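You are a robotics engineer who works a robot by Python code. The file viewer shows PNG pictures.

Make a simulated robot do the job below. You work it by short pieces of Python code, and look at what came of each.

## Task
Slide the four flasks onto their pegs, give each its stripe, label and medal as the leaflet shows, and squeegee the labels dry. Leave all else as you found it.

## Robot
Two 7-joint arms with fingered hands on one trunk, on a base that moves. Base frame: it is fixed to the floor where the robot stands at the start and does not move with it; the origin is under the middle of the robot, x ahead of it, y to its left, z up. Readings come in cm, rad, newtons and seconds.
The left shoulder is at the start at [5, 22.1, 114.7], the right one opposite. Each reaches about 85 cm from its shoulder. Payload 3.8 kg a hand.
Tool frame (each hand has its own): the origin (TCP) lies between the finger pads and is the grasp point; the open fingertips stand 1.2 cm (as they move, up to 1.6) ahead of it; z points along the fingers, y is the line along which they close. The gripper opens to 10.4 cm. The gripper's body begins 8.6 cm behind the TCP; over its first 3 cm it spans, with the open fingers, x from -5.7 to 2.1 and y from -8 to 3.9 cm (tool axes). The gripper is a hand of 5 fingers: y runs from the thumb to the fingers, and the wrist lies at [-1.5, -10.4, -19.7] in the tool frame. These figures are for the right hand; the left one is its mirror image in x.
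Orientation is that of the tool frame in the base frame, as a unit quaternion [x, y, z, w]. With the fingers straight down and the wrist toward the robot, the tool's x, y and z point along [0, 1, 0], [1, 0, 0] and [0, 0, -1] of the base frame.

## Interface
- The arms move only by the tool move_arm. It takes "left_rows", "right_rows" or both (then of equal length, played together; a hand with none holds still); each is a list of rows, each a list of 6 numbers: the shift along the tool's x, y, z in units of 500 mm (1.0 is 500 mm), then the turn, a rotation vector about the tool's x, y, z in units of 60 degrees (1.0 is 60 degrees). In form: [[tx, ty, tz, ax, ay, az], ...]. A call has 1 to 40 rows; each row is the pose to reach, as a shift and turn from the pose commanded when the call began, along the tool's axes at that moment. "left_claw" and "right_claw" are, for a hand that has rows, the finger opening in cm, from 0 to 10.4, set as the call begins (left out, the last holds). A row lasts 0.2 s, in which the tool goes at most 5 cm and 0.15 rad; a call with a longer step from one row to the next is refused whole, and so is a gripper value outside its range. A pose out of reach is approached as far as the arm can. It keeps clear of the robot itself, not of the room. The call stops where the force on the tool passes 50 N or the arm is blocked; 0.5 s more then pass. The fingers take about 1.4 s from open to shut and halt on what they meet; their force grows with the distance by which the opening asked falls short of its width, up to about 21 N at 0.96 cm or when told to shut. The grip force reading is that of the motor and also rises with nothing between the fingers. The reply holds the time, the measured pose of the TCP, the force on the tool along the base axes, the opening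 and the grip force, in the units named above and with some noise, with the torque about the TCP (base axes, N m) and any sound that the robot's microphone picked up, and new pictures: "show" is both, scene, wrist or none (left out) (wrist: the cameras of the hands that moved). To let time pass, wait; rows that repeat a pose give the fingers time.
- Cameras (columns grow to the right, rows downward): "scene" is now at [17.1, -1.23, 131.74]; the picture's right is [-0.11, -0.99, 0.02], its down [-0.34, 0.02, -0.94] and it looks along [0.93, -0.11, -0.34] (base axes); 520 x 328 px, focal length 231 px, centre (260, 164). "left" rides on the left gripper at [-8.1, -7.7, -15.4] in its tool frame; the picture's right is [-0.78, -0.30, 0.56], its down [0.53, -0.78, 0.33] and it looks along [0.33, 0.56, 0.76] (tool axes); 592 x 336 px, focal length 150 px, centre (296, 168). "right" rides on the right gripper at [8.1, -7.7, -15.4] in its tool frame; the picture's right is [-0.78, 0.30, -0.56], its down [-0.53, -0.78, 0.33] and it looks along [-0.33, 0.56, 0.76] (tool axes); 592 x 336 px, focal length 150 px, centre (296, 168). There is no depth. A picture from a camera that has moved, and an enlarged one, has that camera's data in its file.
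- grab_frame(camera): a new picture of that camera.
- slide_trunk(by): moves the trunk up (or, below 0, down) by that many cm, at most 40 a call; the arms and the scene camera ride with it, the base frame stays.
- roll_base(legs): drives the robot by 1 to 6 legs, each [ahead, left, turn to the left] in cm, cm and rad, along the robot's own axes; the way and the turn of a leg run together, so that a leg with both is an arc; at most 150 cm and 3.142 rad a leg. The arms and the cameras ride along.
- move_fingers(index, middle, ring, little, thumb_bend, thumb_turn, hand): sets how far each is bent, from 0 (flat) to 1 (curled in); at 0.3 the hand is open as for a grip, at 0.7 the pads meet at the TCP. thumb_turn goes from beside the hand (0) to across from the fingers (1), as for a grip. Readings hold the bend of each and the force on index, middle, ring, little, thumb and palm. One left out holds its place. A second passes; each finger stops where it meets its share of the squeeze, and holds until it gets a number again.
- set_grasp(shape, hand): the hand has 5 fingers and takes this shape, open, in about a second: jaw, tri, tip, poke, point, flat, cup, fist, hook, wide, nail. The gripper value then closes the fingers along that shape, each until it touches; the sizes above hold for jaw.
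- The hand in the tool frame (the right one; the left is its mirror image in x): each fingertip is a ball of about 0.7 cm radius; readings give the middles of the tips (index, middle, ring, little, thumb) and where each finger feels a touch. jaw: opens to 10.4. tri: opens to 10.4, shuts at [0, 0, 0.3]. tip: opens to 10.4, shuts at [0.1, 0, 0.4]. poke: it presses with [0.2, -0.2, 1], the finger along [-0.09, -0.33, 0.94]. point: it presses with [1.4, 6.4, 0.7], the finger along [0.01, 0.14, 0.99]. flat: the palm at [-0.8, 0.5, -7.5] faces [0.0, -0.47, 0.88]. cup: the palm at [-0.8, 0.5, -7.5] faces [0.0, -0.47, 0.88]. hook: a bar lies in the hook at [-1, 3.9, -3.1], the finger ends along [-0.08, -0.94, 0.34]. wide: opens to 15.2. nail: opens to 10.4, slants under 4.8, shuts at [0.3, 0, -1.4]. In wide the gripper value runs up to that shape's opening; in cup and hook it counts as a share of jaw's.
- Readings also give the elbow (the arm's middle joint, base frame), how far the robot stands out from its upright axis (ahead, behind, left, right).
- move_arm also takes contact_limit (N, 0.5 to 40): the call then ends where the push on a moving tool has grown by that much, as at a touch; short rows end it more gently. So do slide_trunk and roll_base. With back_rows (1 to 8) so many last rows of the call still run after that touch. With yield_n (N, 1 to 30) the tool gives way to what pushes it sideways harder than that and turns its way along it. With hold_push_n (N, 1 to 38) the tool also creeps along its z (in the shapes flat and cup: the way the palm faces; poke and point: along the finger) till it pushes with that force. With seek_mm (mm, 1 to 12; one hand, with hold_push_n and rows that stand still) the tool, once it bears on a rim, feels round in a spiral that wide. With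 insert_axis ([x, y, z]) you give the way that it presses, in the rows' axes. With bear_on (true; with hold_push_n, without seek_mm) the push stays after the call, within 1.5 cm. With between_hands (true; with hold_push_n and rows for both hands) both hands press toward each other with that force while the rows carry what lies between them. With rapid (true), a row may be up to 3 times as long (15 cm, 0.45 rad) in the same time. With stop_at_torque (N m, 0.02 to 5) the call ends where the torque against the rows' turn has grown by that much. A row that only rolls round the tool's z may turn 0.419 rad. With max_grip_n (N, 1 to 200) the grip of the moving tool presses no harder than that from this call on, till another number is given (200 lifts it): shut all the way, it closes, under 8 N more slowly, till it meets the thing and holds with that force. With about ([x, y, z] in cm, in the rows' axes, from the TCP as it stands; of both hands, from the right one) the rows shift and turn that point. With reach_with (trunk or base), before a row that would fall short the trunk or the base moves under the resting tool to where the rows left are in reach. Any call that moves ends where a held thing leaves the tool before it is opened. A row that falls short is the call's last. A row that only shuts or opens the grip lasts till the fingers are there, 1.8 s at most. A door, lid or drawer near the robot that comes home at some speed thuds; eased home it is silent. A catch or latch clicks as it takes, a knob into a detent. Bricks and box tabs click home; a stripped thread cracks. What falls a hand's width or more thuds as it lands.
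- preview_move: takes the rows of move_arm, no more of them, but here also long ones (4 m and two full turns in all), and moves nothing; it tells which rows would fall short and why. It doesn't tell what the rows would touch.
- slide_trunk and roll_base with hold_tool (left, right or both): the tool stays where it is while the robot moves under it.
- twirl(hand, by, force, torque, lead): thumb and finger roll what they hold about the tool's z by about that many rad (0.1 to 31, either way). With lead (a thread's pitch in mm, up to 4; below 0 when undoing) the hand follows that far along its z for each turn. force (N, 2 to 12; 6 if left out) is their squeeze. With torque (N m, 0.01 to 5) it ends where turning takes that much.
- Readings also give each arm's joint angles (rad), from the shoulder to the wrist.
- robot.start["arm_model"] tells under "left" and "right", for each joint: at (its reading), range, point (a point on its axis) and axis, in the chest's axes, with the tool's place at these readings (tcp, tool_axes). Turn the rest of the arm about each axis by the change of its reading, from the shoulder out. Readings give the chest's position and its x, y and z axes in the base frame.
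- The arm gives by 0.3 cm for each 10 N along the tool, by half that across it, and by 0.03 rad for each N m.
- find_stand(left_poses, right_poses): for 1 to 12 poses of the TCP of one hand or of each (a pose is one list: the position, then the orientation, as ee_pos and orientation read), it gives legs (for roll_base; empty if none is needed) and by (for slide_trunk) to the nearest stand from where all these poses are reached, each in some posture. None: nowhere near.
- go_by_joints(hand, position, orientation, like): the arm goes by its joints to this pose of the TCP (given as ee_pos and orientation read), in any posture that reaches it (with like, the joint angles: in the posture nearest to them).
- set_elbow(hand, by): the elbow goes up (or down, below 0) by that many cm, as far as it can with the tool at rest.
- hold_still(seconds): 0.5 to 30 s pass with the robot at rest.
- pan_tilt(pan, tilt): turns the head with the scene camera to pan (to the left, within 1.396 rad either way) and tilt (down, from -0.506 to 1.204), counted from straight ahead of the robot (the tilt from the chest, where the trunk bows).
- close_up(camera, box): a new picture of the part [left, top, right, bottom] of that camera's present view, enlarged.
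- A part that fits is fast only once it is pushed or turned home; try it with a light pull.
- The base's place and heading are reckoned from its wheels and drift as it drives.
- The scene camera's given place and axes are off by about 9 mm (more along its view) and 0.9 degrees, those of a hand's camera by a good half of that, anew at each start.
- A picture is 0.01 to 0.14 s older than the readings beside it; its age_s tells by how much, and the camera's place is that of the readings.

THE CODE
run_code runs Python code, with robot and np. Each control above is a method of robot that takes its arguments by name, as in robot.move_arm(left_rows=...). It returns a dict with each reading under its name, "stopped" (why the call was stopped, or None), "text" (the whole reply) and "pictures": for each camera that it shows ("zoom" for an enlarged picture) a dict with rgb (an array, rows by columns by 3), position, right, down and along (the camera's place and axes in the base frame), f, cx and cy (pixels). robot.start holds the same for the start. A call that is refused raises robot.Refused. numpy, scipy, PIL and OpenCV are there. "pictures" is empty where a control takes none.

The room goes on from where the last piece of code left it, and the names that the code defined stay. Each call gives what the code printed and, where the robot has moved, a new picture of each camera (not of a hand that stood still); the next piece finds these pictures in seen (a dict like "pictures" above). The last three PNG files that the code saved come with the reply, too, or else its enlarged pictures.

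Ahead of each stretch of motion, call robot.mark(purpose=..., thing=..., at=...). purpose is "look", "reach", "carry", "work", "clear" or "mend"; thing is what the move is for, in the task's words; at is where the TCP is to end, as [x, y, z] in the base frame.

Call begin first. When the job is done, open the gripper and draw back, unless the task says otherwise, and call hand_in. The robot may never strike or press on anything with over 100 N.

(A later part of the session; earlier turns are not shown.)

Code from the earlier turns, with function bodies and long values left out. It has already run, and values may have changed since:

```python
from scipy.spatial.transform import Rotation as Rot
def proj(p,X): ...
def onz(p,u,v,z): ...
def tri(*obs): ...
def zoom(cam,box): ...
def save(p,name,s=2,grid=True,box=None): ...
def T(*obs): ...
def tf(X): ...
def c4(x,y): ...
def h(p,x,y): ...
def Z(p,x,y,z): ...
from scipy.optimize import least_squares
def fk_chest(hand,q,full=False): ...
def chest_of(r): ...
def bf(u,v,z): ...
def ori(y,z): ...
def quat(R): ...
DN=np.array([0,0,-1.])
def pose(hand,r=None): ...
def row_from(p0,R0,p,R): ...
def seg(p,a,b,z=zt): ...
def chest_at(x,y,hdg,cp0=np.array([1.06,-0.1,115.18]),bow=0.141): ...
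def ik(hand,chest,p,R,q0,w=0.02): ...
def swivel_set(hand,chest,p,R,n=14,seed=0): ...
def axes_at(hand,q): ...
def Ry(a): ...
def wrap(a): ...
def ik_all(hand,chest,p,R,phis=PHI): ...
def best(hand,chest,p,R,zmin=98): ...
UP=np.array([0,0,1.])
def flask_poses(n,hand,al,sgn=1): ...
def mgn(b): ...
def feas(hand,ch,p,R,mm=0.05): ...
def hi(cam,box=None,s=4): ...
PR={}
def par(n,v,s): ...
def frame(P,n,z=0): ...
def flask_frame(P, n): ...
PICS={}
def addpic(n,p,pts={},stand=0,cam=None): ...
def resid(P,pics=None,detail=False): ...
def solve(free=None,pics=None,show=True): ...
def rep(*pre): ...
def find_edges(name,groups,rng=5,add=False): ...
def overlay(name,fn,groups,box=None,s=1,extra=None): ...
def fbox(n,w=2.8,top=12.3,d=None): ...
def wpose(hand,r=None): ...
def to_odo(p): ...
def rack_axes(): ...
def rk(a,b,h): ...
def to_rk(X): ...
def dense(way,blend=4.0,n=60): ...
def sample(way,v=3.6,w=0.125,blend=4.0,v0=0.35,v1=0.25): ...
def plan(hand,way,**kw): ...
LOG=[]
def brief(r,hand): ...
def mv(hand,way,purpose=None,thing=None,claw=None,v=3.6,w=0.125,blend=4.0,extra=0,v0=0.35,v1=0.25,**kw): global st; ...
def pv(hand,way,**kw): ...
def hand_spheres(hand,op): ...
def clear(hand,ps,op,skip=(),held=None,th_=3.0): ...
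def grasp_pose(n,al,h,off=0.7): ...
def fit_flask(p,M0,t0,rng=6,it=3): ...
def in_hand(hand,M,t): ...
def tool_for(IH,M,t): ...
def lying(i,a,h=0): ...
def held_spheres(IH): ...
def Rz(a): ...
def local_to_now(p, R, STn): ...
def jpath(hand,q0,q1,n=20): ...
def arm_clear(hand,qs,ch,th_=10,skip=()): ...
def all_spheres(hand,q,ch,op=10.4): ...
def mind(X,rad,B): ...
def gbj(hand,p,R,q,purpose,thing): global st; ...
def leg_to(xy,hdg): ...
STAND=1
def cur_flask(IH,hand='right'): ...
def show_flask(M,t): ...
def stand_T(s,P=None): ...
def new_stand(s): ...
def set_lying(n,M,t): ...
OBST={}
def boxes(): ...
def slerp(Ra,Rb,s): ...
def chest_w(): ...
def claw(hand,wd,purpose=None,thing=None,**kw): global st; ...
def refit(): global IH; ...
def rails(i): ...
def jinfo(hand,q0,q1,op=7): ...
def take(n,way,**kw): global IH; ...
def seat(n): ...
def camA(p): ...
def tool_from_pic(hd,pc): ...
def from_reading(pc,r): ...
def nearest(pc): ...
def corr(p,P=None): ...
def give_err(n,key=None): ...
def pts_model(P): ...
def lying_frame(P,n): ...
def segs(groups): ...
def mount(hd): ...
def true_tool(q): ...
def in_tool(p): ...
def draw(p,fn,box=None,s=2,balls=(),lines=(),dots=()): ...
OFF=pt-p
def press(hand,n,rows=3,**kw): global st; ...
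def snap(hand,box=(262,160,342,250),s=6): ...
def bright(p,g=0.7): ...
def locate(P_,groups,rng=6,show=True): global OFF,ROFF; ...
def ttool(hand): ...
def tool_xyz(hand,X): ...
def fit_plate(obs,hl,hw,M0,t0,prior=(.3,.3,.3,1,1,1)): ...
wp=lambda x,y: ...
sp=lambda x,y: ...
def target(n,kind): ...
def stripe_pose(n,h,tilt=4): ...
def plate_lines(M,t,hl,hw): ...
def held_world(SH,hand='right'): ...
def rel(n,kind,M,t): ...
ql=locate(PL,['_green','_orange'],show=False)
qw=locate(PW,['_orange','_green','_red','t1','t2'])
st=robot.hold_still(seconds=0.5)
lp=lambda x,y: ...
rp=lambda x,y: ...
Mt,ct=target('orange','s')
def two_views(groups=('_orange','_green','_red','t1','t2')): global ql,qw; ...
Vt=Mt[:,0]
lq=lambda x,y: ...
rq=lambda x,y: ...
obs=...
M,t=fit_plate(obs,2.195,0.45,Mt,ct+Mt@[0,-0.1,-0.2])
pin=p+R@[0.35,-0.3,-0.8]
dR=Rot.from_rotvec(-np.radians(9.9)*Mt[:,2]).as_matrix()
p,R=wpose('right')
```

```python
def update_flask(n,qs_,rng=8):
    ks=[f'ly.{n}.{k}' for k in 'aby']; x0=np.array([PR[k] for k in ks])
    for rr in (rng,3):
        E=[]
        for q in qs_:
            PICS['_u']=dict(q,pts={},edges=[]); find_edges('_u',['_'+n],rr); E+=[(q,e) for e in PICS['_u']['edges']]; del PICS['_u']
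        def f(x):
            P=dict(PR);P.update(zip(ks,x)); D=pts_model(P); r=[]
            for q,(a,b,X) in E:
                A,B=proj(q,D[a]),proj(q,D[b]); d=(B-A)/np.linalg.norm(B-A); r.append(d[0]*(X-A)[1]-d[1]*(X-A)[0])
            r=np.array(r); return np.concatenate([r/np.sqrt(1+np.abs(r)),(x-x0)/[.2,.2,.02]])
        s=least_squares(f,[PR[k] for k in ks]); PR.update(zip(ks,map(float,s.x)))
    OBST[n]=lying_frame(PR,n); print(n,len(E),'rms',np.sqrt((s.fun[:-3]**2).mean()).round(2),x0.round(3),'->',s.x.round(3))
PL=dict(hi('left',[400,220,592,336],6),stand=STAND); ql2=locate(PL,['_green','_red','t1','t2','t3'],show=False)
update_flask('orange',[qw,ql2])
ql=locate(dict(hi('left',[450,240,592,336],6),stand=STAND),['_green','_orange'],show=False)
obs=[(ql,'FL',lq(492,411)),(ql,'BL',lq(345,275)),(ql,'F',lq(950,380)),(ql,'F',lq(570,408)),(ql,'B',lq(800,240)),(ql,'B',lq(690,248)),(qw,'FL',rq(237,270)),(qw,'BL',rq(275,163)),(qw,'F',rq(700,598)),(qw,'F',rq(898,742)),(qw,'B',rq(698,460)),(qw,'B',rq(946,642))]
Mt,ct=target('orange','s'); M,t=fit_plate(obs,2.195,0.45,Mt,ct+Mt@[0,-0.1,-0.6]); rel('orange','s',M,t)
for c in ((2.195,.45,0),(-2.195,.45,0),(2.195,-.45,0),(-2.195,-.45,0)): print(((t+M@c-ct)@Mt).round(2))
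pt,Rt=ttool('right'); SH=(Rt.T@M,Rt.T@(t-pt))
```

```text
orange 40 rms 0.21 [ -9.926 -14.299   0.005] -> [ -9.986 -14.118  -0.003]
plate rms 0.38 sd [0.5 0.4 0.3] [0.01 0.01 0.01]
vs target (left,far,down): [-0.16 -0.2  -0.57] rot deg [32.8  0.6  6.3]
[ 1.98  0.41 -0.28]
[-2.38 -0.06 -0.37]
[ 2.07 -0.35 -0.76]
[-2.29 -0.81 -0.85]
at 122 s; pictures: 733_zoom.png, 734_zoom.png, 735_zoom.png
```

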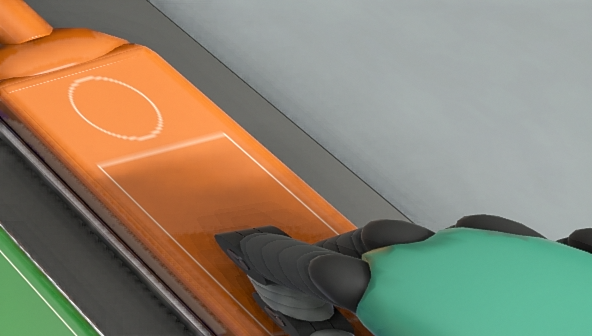

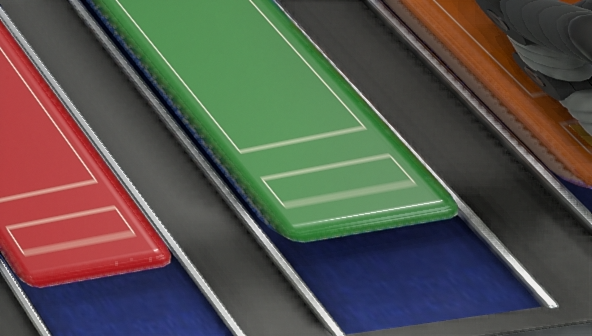

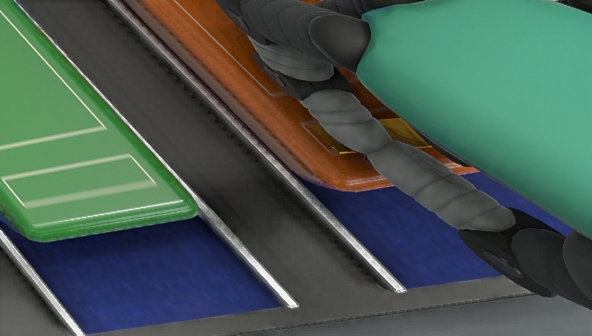

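```python
ex=M[:,0]; dR=Rot.from_rotvec(np.cross(ex,Mt[:,0])).as_matrix()
bm=t+M[:,1]*0.45; tgt=ct+Mt@[0,0.45,-0.2]
p,R=wpose('right'); pn=tgt+dR@(pt-bm)-OFF
mv('right',[(pn,dR@R)],'mend','stripe',v=0.2,w=0.035,v0=1,v1=0.5)
two_views(); M,t=held_world(SH); rel('orange','s',M,t)
for c in ((2.195,.45,0),(-2.195,.45,0),(2.195,-.45,0),(-2.195,-.45,0)): print(((t+M@c-ct)@Mt).round(2))
draw(bright(ql),'a.png',[500,310,740,470],5,lines=[plate_lines(M,t,2.195,.45)]); draw(bright(qw),'b.png',[560,520,800,700],5,lines=[plate_lines(M,t,2.195,.45)])
```

```text
t=122.9 stop=None right rk=[-14.47 -12.99   4.11] F=[0.6, -0.2, -0.4] T=[0.02, 0.0, 0.01] w=0.02 gf=2.5 ff=[0.0, 0.2, 0.0, 0.0, 0.0, 0.0] el=[ 18. -56. 112.] q=[-0.077, 0.983, -0.401, 2.267, 0.51, -0.972, 0.754]
   | right joints allow a turn about the tool's z of: [1.222, -3.84]
   rows 4 err [-0.08 -0.1  -0.11] [-0.001 -0.002  0.001]
locate 60 rms 0.2 true [-14.51 -12.8    4.11] off [-0.03  0.19 -0.01] [-0. -0. -0.]
vs target (left,far,down): [ 0.05 -0.1  -0.42] rot deg [32.7 -0.2  0. ]
[ 2.25  0.28 -0.17]
[-2.14  0.28 -0.18]
[ 2.25 -0.48 -0.65]
[-2.14 -0.47 -0.67]
at 123 s; pictures: scene, right, a.png, b.png
```

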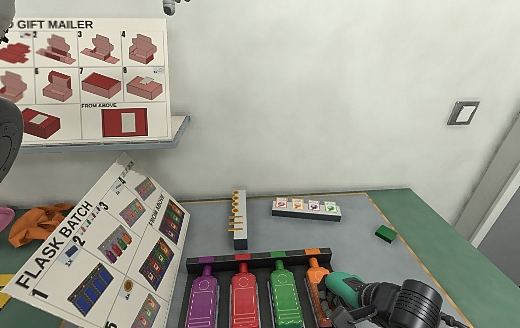

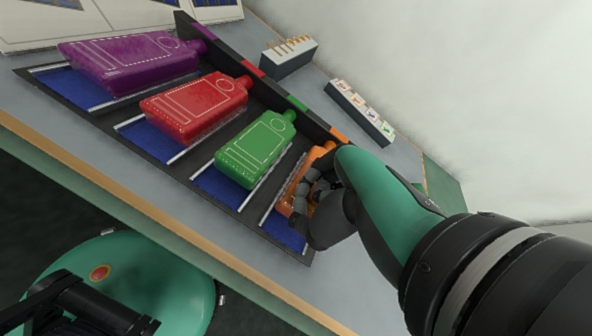

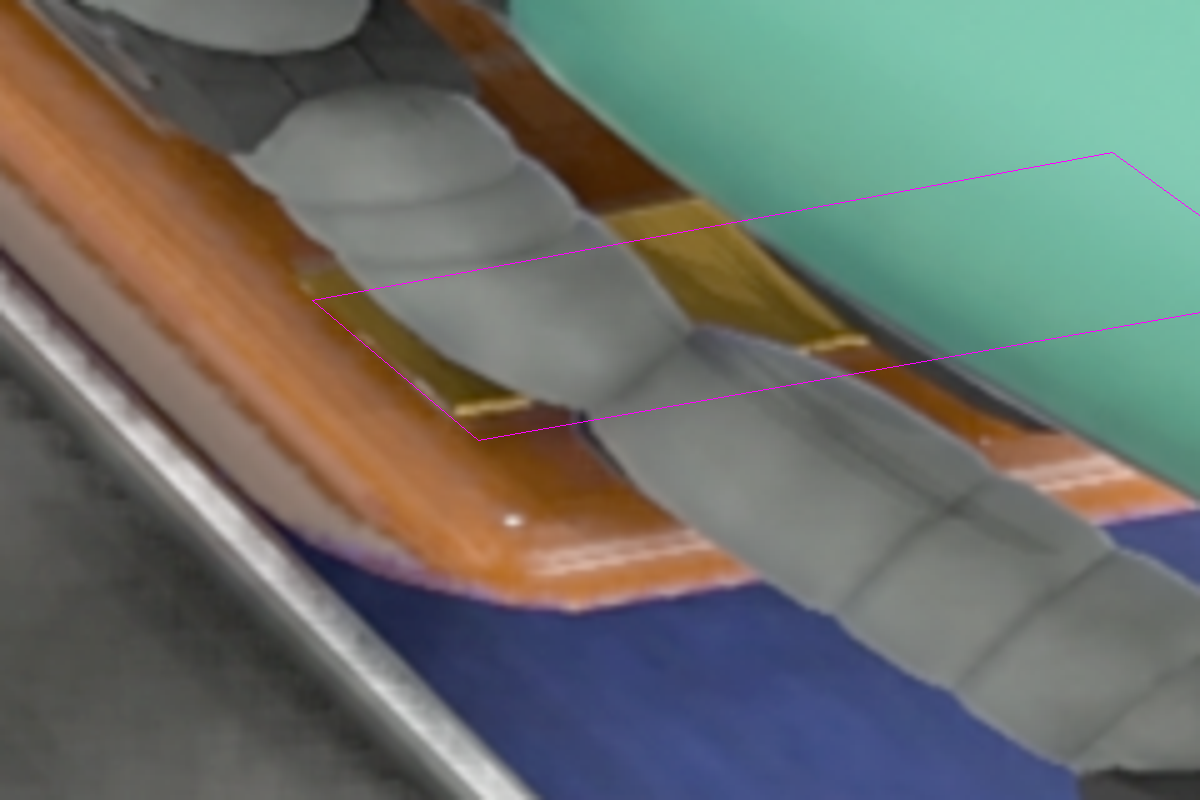

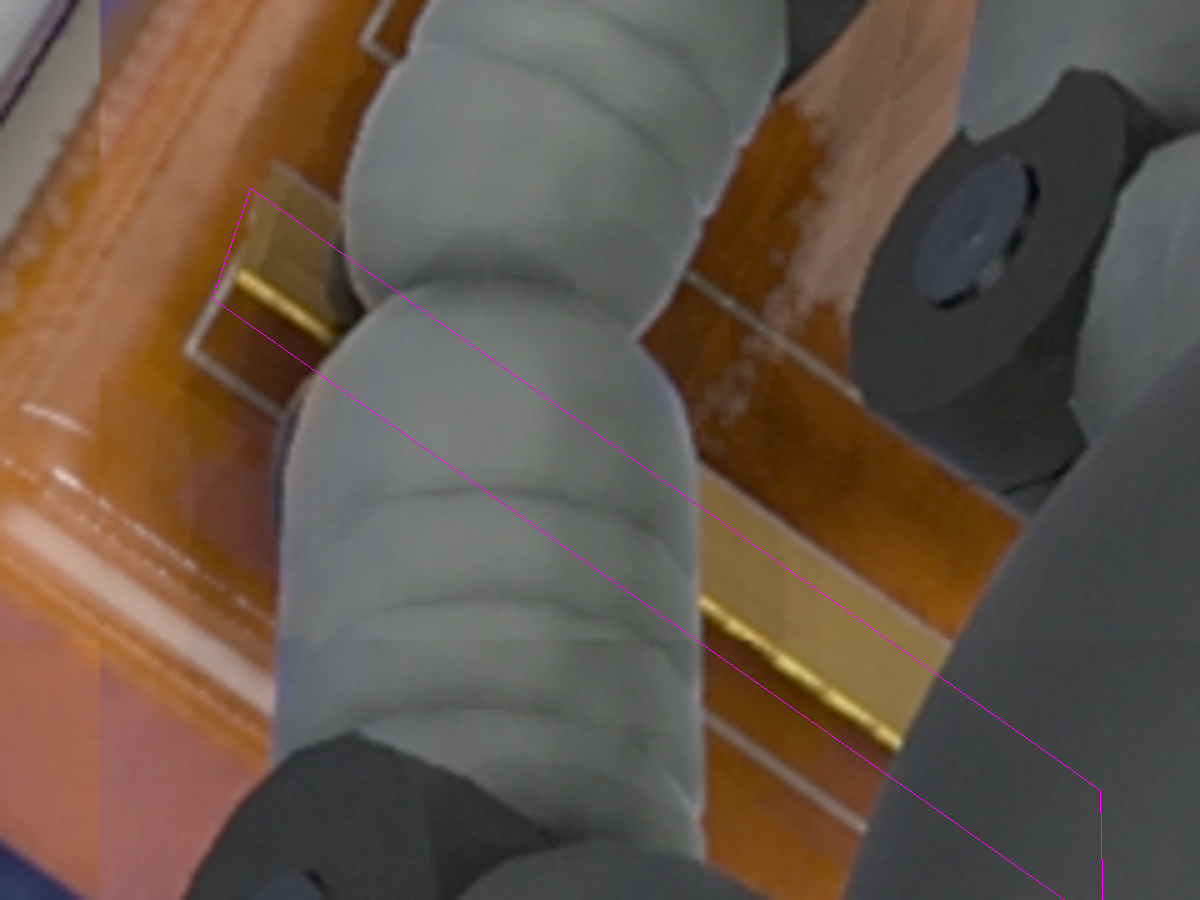

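```python
import inspect
two_views()
Mt,ct=target('orange','s')
M,t=held_world(SH); rel('orange','s',M,t)
print(ql['rgb'].shape,qw['rgb'].shape)
c=proj(qw,ct); print(c)
draw(qw,'w.png',[int(c[0]-220),int(c[1]-170),int(c[0]+220),int(c[1]+170)],2.2,lines=[plate_lines(Mt,ct,2.1,0.4)])
c=proj(ql,ct); print(c)
draw(ql,'l.png',[int(c[0]-110),int(c[1]-90),int(c[0]+110),int(c[1]+90)],4,lines=[plate_lines(Mt,ct,2.1,0.4)])
print(st['text'])
```

```text
locate 60 rms 0.2 true [-14.51 -12.8    4.11] off [-0.03  0.19 -0.01] [-0. -0. -0.]
vs target (left,far,down): [ 0.05 -0.1  -0.42] rot deg [32.7 -0.2  0. ]
(576, 852, 3) (1020, 1260, 3)
[688.732 633.369]
[651.169 365.128]
clock: 122.9
left_ee_pos: [69.0, 21.34, 148.96]
left_orientation: [0.575, 0.811, 0.089, 0.064]
left_wrist_force: [0.4, 0.8, 0.4]
left_wrist_torque: [0.0, -0.02, -0.01]
left_grip_width: 10.38
left_gripper_force: 0.0
left_shape: jaw
left_bend: [0.3, 0.3, 0.3, 0.3, 0.3, 0.97]
left_finger forces: [0.1, 0.0, 0.1, 0.0, 0.1, 0.0]
left_fingertips: [[-0.56, 5.76, 0.3], [1.14, 5.9, 0.41], [2.8, 5.98, -0.04], [4.28, 5.71, -1.87], [0.0, -5.89, 0.15]]
left_joint angles: [1.826, 0.079, -0.546, 1.124, 0.513, -1.92, 0.478]
left_elbow: [39.23, 26.62, 138.27]
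right_ee_pos: [60.2, -9.01, 92.09]
right_orientation: [0.504, 0.859, 0.057, -0.069]
right_wrist_force: [0.6, -0.2, -0.4]
right_wrist_torque: [0.02, 0.0, 0.01]
right_grip_width: 0.02
right_gripper_force: 2.5
right_shape: nail
right_bend: [0.77, 0.97, 0.99, 1.0, 0.5, 1.0]
right_finger forces: [0.0, 0.2, 0.0, 0.0, 0.0, 0.0]
right_fingertips: [[0.39, 0.25, -1.45], [-0.82, -0.28, -5.24], [-2.51, -0.65, -6.12], [-3.57, -0.65, -6.67], [0.26, -0.72, -1.46]]
right_joint angles: [-0.077, 0.983, -0.401, 2.267, 0.51, -0.972, 0.754]
right_elbow: [36.34, -47.03, 112.16]
right joints allow a turn about the tool's z of: [1.222, -3.84]
trunk travel left (down, up): [-36.4, 9.3]
robot x, y, heading: [18.7, -4.72, 0.342]
stands out: [63.2, 35.4, 33.1, 53.7]
chest position: [16.54, -5.72, 129.3]
chest axes: [[0.9421, 0.3345, -0.0244], [-0.3346, 0.9424, 0.0], [0.023, 0.0081, 0.9997]]
head pan, tilt: [-0.101, 0.501]
at 123 s; pictures: w.png, l.png
```

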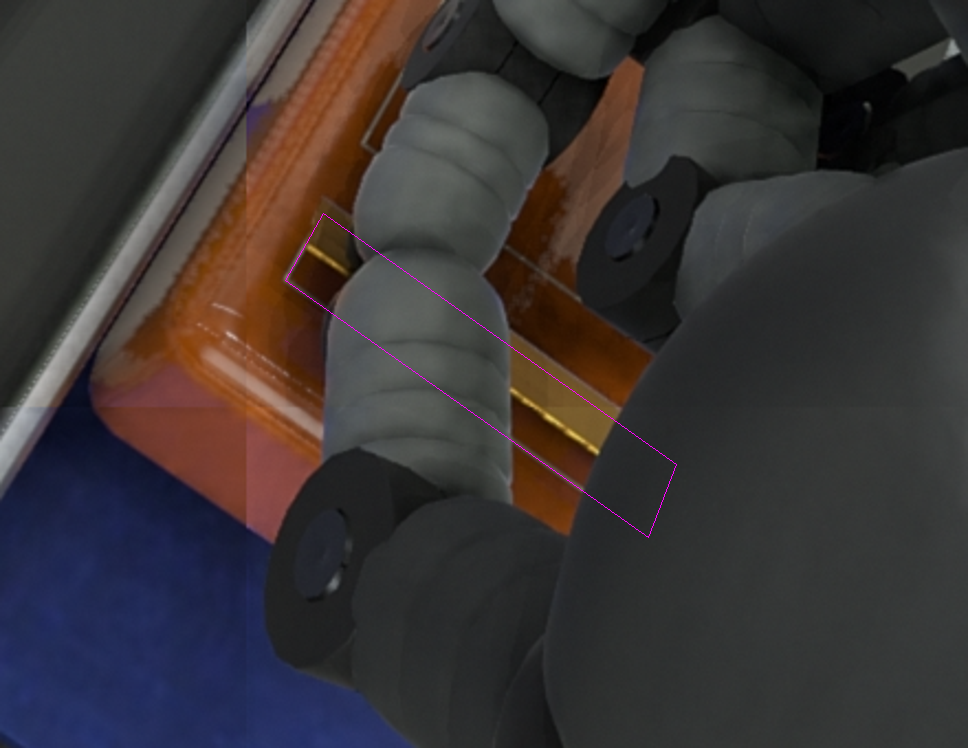

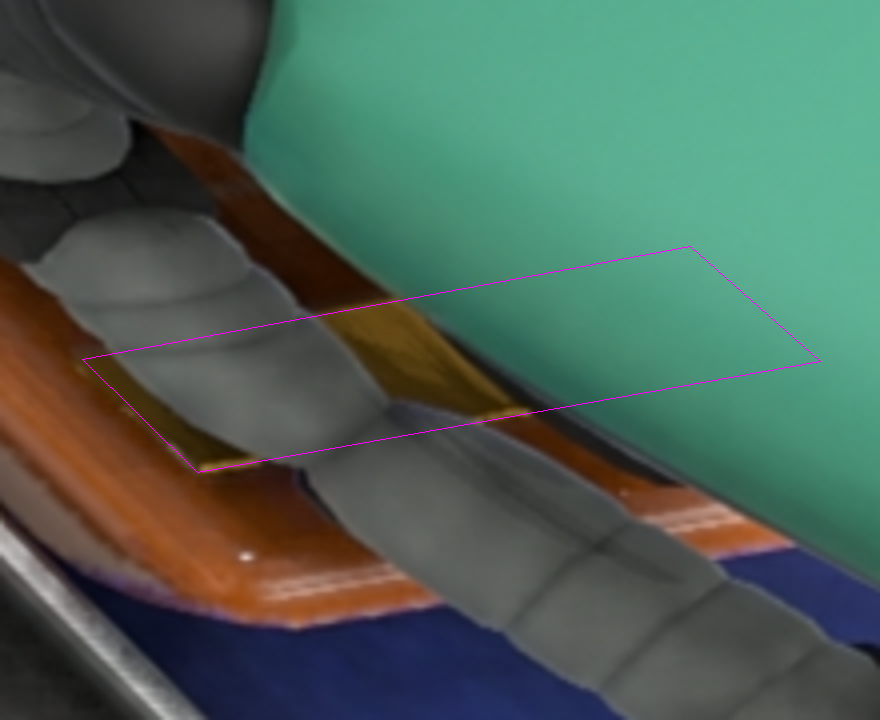

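```python
p,R=wpose('right')
mv('right',[(p+DN*0.12,R)],'carry','stripe',v=0.3,extra=1)
claw('right',0.7,'clear','stripe')
two_views()
def show2(n='orange',k='s',hl=2.1,hw=0.4):
    Mt,ct=target(n,k)
    c=proj(qw,ct); draw(qw,'w.png',[int(c[0]-220),int(c[1]-170),int(c[0]+220),int(c[1]+170)],2.2,lines=[plate_lines(Mt,ct,hl,hw)])
    c=proj(ql,ct); draw(ql,'l.png',[int(c[0]-110),int(c[1]-90),int(c[0]+110),int(c[1]+90)],4,lines=[plate_lines(Mt,ct,hl,hw)])
show2()
```

```text
t=123.5 stop=None right rk=[-14.28 -12.7    4.07] F=[0.6, 0.5, 0.4] T=[0.0, -0.02, -0.02] w=0.02 gf=2.7 ff=[0.1, 0.0, 0.1, 0.1, 0.0, 0.1] el=[ 19. -57. 112.] q=[-0.075, 0.977, -0.405, 2.264, 0.506, -0.97, 0.754]
   | right joints allow a turn about the tool's z of: [1.571, -3.84]
   rows 3 err [0.2  0.28 0.08] [ 0.001 -0.003 -0.   ]
t=124.4 stop=None right rk=[-14.29 -12.69   4.08] F=[0.2, -0.5, 0.4] T=[0.01, -0.01, 0.01] w=0.75 gf=0.1 ff=[0.1, 0.1, 0.0, 0.1, 0.6, 0.1] el=[ 19. -57. 112.] q=[-0.075, 0.977, -0.405, 2.264, 0.506, -0.97, 0.754]
   | left_mean force: [-0.01, -0.01, -0.09]
   | right_mean force: [0.07, -0.1, -0.05]
   | right_touch: [-, -, -, -, [0.41, -0.71, -0.79]]
   | right joints allow a turn about the tool's z of: [1.571, -3.84]
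locate 61 rms 0.23 true [-14.47 -12.69   4.  ] off [-0.18 -0.   -0.08] [-0.001  0.003  0.001]
at 124 s; pictures: scene, right, w.png, l.png
```

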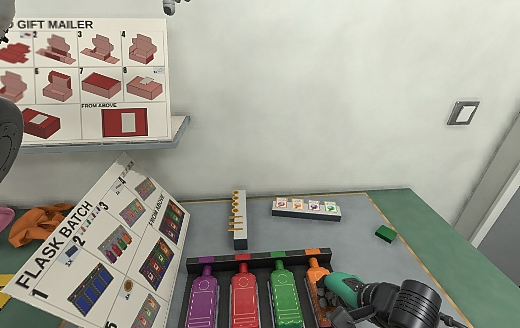

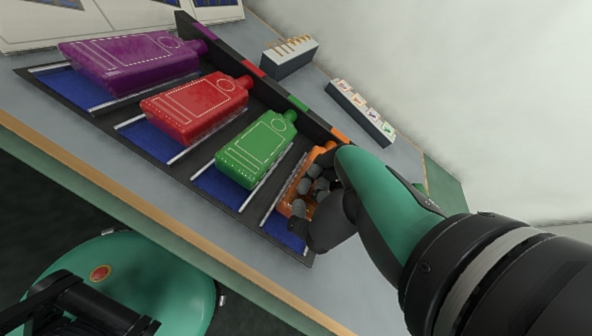

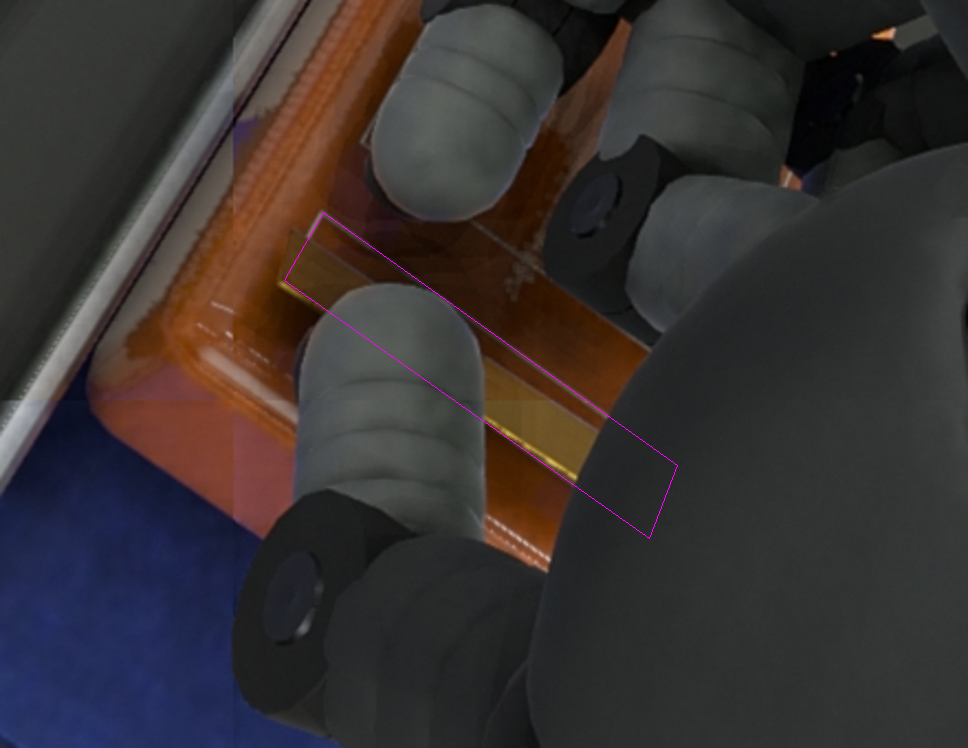

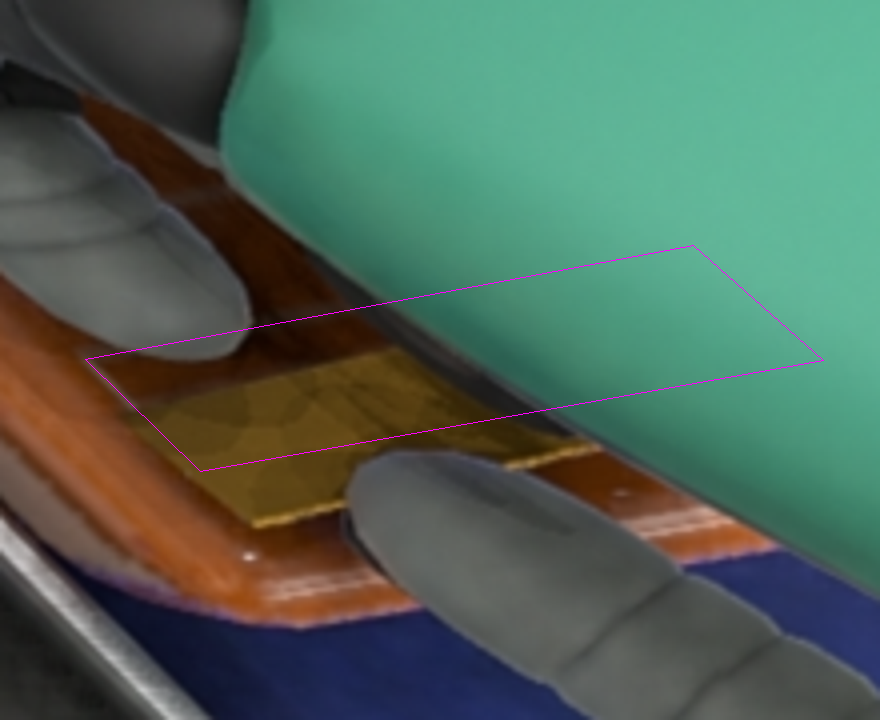

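```python
print(st['right_fingertips'],st['right_bend'],st['right_touch'] if 'right_touch' in st else None)
Mt,ct=target('orange','s')
c=proj(ql,ct); bl=[int(c[0]-110),int(c[1]-40),int(c[0]+60),int(c[1]+70)]
def gam(p,g=0.6): return dict(p,rgb=(255*(p['rgb']/255.)**g).astype(np.uint8))
draw(gam(ql),'l.png',bl,6); print(bl)
c=proj(qw,ct); bw=[int(c[0]-120),int(c[1]-110),int(c[0]+100),int(c[1]+70)]
draw(gam(qw),'w.png',bw,5); print(bw)
```

```text
[[0.25, 1.09, -1.44], [-0.9, -0.31, -4.85], [-2.55, -0.86, -5.75], [-3.58, -0.79, -6.2], [0.21, -1.27, -1.51]] [0.74, 0.93, 0.96, 0.97, 0.5, 1.0] [None, None, None, None, [0.41, -0.71, -0.79]]
[540, 325, 710, 435]
[574, 526, 794, 706]
at 124 s; pictures: l.png, w.png
```

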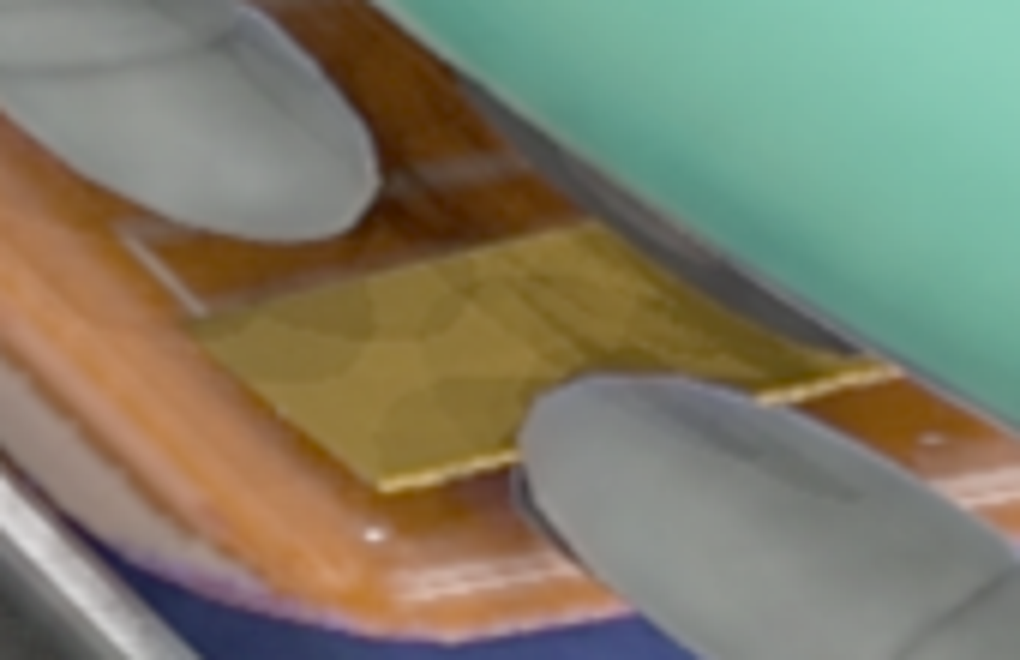

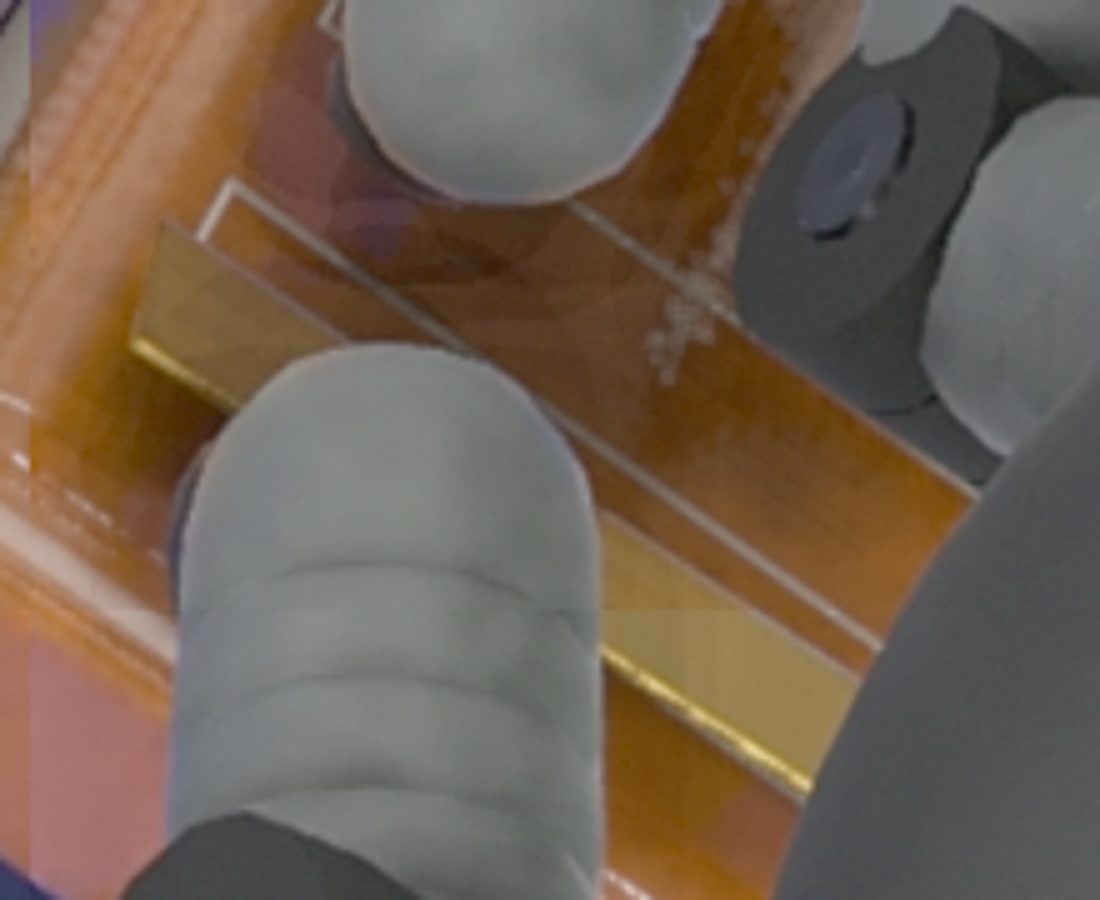

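```python
L=lambda x,y:np.array([bl[0]+x/6,bl[1]+y/6]); W=lambda x,y:np.array([bw[0]+x/5,bw[1]+y/5])
obs=[(ql,'BL',L(185,325)),(ql,'FL',L(380,484)),(ql,'B',L(600,225)),(ql,'F',L(895,366)),
     (qw,'BL',W(163,222)),(qw,'FL',W(134,340)),(qw,'B',W(610,512)),(qw,'B',W(855,680)),(qw,'F',W(605,648)),(qw,'F',W(810,782))]
M0,t0=held_world(SH)
M,t=fit_plate(obs,2.195,0.45,M0,t0,prior=(.5,.3,.3,1,1,1)); rel('orange','s',M,t)
for c in plate_lines(M,t,2.195,0.45)[:4]: print(((c-ct)@Mt).round(2))
p,R=ttool('right')
for nm,x in (('thumb',st['right_fingertips'][4]),('index',st['right_fingertips'][0]),('touch',st['right_touch'][4])): print(nm,((p+R@np.array(x)-ct)@Mt).round(2))
print('tool axes in target frame',(Mt.T@R).round(3))
print('stripe in tool',(R.T@M).round(2),(R.T@(t-p)).round(2))
```

```text
plate rms 0.68 sd [0.5 0.3 0.4] [0.01 0.01 0.01]
vs target (left,far,down): [ 0.07 -0.25 -0.29] rot deg [34.  -0.3 -2.6]
[ 2.28  0.03 -0.06]
[ 2.24 -0.72 -0.56]
[-2.15 -0.52 -0.52]
[-2.11  0.22 -0.02]
thumb [ 1.13 -1.21 -1.14]
index [ 1.58  1.11 -1.14]
touch [ 1.55 -0.7  -0.48]
tool axes in target frame [[ 0.97   0.168  0.178]
 [-0.17   0.985 -0.002]
 [-0.176 -0.028  0.984]]
stripe in tool [[ 0.98 -0.2  -0.07]
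 [ 0.12  0.81 -0.58]
 [ 0.17  0.56  0.81]] [-1.14 -0.52 -0.87]
at 124 s; pictures: none, as the robot has not moved
```

```python
st=robot.hold_still(seconds=1.0); brief(st,'right'); print(st['right_fingertips'])
import re
for s_ in LOG[-25:]:
    print(round(s_['clock'],1), s_.get('right_grip_width'), s_.get('right_finger forces'), s_.get('right_touch'), s_['right_fingertips'][0], s_['right_fingertips'][4], s_.get('right_mean force'))
```

```text
t=125.4 stop=None right rk=[-14.29 -12.69   4.08] F=[-0.4, 0.0, 0.4] T=[0.04, 0.01, -0.01] w=0.86 gf=0.0 ff=[0.0, 0.0, 0.1, 0.1, 0.6, 0.1] el=[ 19. -57. 112.] q=[-0.075, 0.977, -0.405, 2.264, 0.506, -0.97, 0.754]
   | left_mean force: [0.4, 0.1, -0.22]
   | right_mean force: [-0.03, -0.3, 0.23]
   | right_touch: [-, -, -, -, [0.5, -0.81, -0.79]]
[[0.25, 1.09, -1.44], [-0.9, -0.31, -4.85], [-2.47, -0.75, -5.6], [-3.58, -0.79, -6.2], [0.29, -1.33, -1.48]]
67.4 4.8 [9.8, 5.5, 3.0, 2.7, 21.3, 0.1] [[0.65, 2.9, 0.45], [-1.03, 2.88, 0.36], [-2.72, 2.78, 0.03], [-4.2, 2.73, -1.2], [-0.16, -3.03, 0.36]] [0.56, 3.32, 0.44] [-0.1, -3.45, 0.27] None
68.5 4.8 [9.9, 5.6, 3.0, 2.7, 21.3, 0.0] [[0.62, 2.92, 0.41], [-1.17, 2.8, 0.37], [-2.64, 2.82, -0.01], [-4.21, 2.68, -1.13], [-0.15, -3.01, 0.27]] [0.56, 3.32, 0.44] [-0.1, -3.45, 0.27] None
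70.4 4.82 [9.9, 5.6, 2.9, 2.7, 21.1, 0.0] [[0.6, 2.91, 0.39], [-1.11, 2.77, 0.38], [-2.69, 2.78, 0.0], [-4.23, 2.63, -1.12], [0.01, -3.0, 0.28]] [0.56, 3.32, 0.44] [0.02, -3.35, 0.3] None
76.7 6.93 [0.0, 0.0, 0.1, 0.0, 0.0, 0.0] None [0.63, 4.02, 0.29] [0.03, -4.25, 0.26] None
78.0 7.49 [0.0, 0.0, 0.0, 0.1, 0.1, 0.0] None [0.55, 4.47, 0.47] [-0.07, -4.42, 0.3] None
85.0 4.76 [10.3, 6.3, 3.4, 2.3, 22.1, 0.0] [[0.69, 2.8, 0.46], [-1.08, 2.7, 0.4], [-2.7, 2.72, -0.05], [-4.32, 2.63, -1.2], [-0.1, -2.98, 0.29]] [0.77, 3.12, 0.37] [-0.16, -3.43, 0.27] None
86.1 4.69 [10.3, 5.8, 3.2, 2.9, 22.3, 0.1] [[0.71, 2.76, 0.44], [-1.19, 2.71, 0.43], [-2.79, 2.73, 0.02], [-4.34, 2.63, -1.32], [-0.14, -3.01, 0.28]] [0.77, 3.12, 0.37] [-0.16, -3.43, 0.27] None
88.3 4.7 [11.0, 5.9, 2.9, 2.5, 21.4, 0.0] [[0.63, 2.76, 0.47], [-1.11, 2.7, 0.39], [-2.68, 2.64, 0.03], [-4.37, 2.6, -1.23], [-0.01, -3.01, 0.3]] [0.55, 3.18, 0.38] [-0.08, -3.56, 0.28] None
96.9 1.97 [0.1, 0.0, 0.1, 0.0, 0.1, 0.0] None [0.28, 1.73, -1.39] [0.34, -1.76, -1.51] None
98.2 1.41 [0.1, 0.0, 0.1, 0.0, 0.1, 0.0] None [0.33, 1.52, -1.31] [0.32, -1.54, -1.47] None
99.3 1.41 [0.0, 0.0, 0.1, 0.0, 0.0, 0.1] None [0.33, 1.52, -1.31] [0.32, -1.54, -1.47] [0.38, 0.28, 0.17]
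100.6 1.52 [2.5, 0.0, 0.0, 0.0, 0.4, 0.1] [[0.64, 1.64, -0.72], None, None, None, [-0.06, -0.94, -0.78]] [0.3, 1.46, -1.35] [0.32, -1.54, -1.47] [0.0, -0.28, 1.99]
101.3 0.59 [4.7, 0.1, 0.0, 0.0, 0.0, 0.0] [[0.51, 0.63, -0.76], None, None, None, None] [0.35, 0.8, -1.33] [0.24, -1.21, -1.53] None
102.8 0.0 [0.0, 0.0, 0.0, 0.1, 0.1, 0.0] None [0.43, 0.33, -1.54] [0.29, -0.83, -1.62] None
104.3 1.25 [0.0, 0.0, 0.1, 0.0, 0.1, 0.1] None [0.31, 1.37, -1.26] [0.3, -1.49, -1.52] [0.04, -0.04, -0.13]
105.9 1.26 [0.9, 0.0, 0.0, 0.0, 0.0, 0.1] [[-0.02, 2.18, -0.99], None, None, None, None] [0.28, 1.42, -1.46] [0.3, -1.49, -1.52] None
109.5 0.27 [6.0, 0.0, 0.1, 0.1, 2.2, 0.1] [[0.45, 0.3, -0.85], None, None, None, [0.45, -0.59, -0.76]] [0.36, 0.73, -1.41] [0.31, -1.06, -1.46] None
113.5 0.02 [0.0, 0.0, 0.1, 0.0, 0.1, 0.0] None [0.45, 0.44, -1.41] [0.25, -0.88, -1.6] None
115.4 0.02 [0.1, 0.0, 0.0, 0.1, 0.0, 0.0] None [0.45, 0.44, -1.41] [0.25, -0.88, -1.6] None
117.5 0.02 [0.0, 0.1, 0.0, 0.1, 0.1, 0.0] None [0.45, 0.44, -1.41] [0.25, -0.88, -1.6] None
119.1 0.02 [4.9, 0.0, 0.0, 0.1, 0.1, 0.0] [[0.22, -0.18, -1.09], None, None, None, None] [0.4, 0.39, -1.38] [0.19, -0.81, -1.51] None
120.5 0.02 [0.0, 0.0, 0.1, 0.0, 0.1, 0.0] None [0.5, 0.29, -1.38] [0.31, -0.83, -1.45] None
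121.8 0.02 [0.0, 0.0, 0.0, 0.0, 0.1, 0.0] None [0.39, 0.25, -1.45] [0.26, -0.72, -1.46] None
122.9 0.02 [0.0, 0.2, 0.0, 0.0, 0.0, 0.0] None [0.39, 0.25, -1.45] [0.26, -0.72, -1.46] None
123.5 0.02 [0.1, 0.0, 0.1, 0.1, 0.0, 0.1] None [0.39, 0.25, -1.45] [0.26, -0.72, -1.46] None
at 126 s; pictures: scene
```

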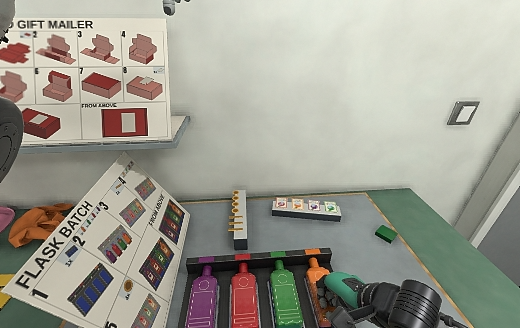

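```python
p,R=wpose('right'); far=Mt[:,1]
mv('right',[(p+far*0.25+DN*0.22,R)],'mend','stripe',v=0.3,extra=1)
def fing(hand,purpose=None,thing=None,**kw):
    global st
    if purpose: robot.mark(purpose=purpose,thing=thing,at=st[hand+'_ee_pos'])
    st=robot.move_fingers(hand=hand,**kw); LOG.append(st); brief(st,hand); print(st[hand+'_bend'],st[hand+'_fingertips'])
fing('right',middle=0.86)
two_views(); show2()
```

```text
t=126.7 stop=None right rk=[-14.2  -12.88   3.74] F=[-1.2, -1.0, 0.2] T=[-0.02, 0.0, 0.0] w=0.84 gf=0.1 ff=[0.0, 0.0, 0.0, 0.0, 0.8, 0.0] el=[ 19. -56. 112.] q=[-0.068, 0.974, -0.408, 2.253, 0.51, -0.967, 0.747]
   | right_touch: [-, -, -, -, [0.26, -0.76, -0.78]]
   | right joints allow a turn about the tool's z of: [1.571, -3.84]
   rows 4 err [-0.16 -0.19 -0.12] [ 0. -0.  0.]
t=127.7 stop=None right rk=[-14.19 -12.87   3.71] F=[0.1, 0.1, -0.2] T=[-0.01, -0.02, 0.0] w=0.83 gf=0.2 ff=[0.0, 0.0, 0.1, 0.1, 0.5, 0.1] el=[ 19. -57. 112.] q=[-0.068, 0.974, -0.408, 2.253, 0.508, -0.965, 0.747]
   | left_mean force: [-0.06, 0.07, -0.02]
   | right_mean force: [-0.14, -0.19, 0.08]
   | right_touch: [-, -, -, -, [0.42, -0.68, -0.8]]
[0.74, 0.93, 0.96, 0.97, 0.5, 1.0] [[0.25, 1.09, -1.44], [-0.97, -0.73, -4.74], [-2.47, -0.75, -5.6], [-3.58, -0.79, -6.2], [0.25, -1.22, -1.5]]
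locate 59 rms 0.36 true [-14.26 -12.79   3.77] off [-0.07  0.09  0.05] [ 0.001  0.002 -0.001]
at 128 s; pictures: scene, w.png, l.png
```

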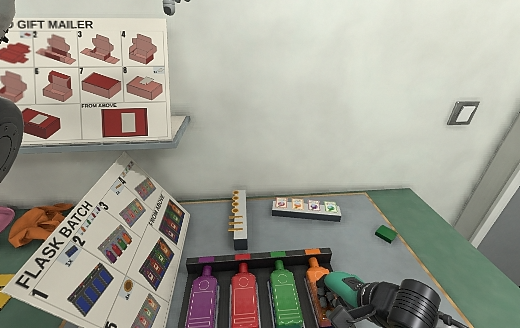

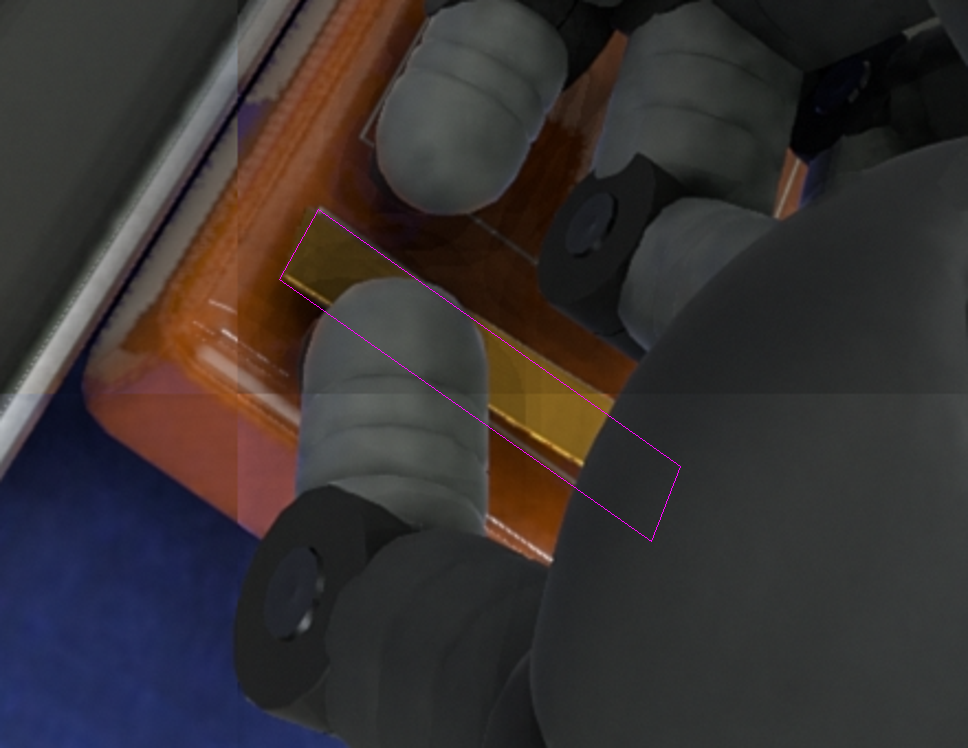

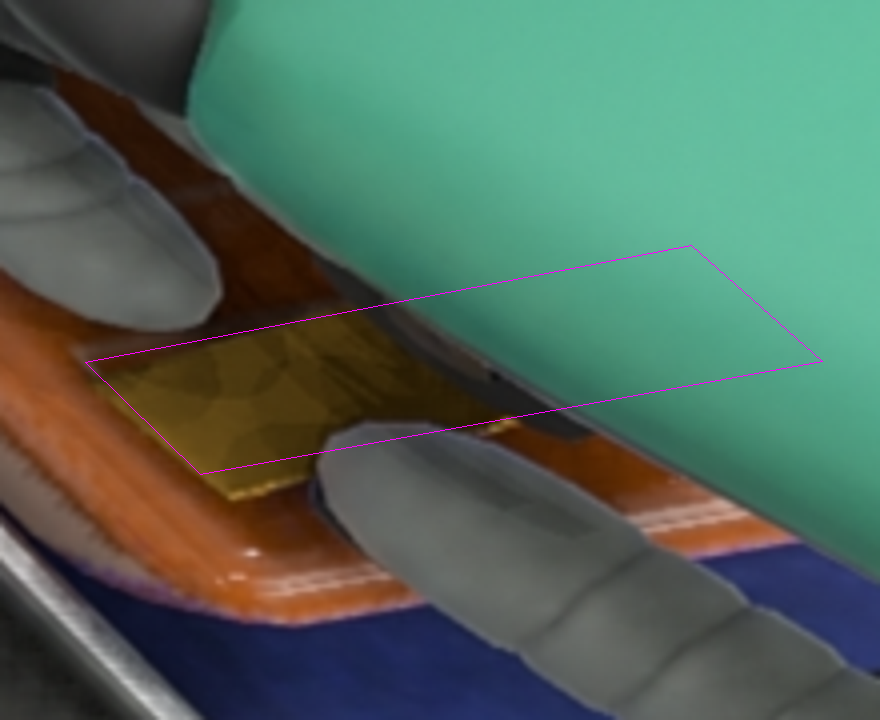

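```python
def two_views2(n='orange',groups=('_green','_red','t1','t2','_purple')):
    global ql,qw
    PL=dict(hi('left',[400,200,592,336],6),stand=STAND); ql=locate(PL,['_green','_red'],show=False)
    PW=snap('right',(150,60,400,270),6); qw=locate(PW,list(groups))
two_views2()
print({k:round(v,3) for k,v in PR.items() if 'orange' in k})
update_flask('orange',[ql,qw])
print({k:round(v,3) for k,v in PR.items() if 'orange' in k})
Mt,ct=target('orange','s')
def crops():
    global bl,bw
    c=proj(ql,ct); bl=[int(c[0]-110),int(c[1]-40),int(c[0]+60),int(c[1]+70)]
    draw(gam(ql),'l.png',bl,6,lines=[plate_lines(Mt,ct,2.1,0.4)])
    c=proj(qw,ct); bw=[int(c[0]-120),int(c[1]-110),int(c[0]+100),int(c[1]+70)]
    draw(gam(qw),'w.png',bw,5,lines=[plate_lines(Mt,ct,2.1,0.4)])
crops()
```

```text
locate 100 rms 0.19 true [-14.25 -12.8    3.81] off [-0.06  0.08  0.09] [-0.002  0.003  0.   ]
{'orange.x': 82.792, 'orange.y': -26.701, 'orange.a': 1.793, 'ly.orange.a': -9.986, 'ly.orange.b': -14.118, 'ly.orange.y': -0.003}
orange 31 rms 0.43 [ -9.986 -14.118  -0.003] -> [ -9.922 -14.143   0.001]
{'orange.x': 82.792, 'orange.y': -26.701, 'orange.a': 1.793, 'ly.orange.a': -9.922, 'ly.orange.b': -14.143, 'ly.orange.y': 0.001}
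at 128 s; pictures: l.png, w.png
```

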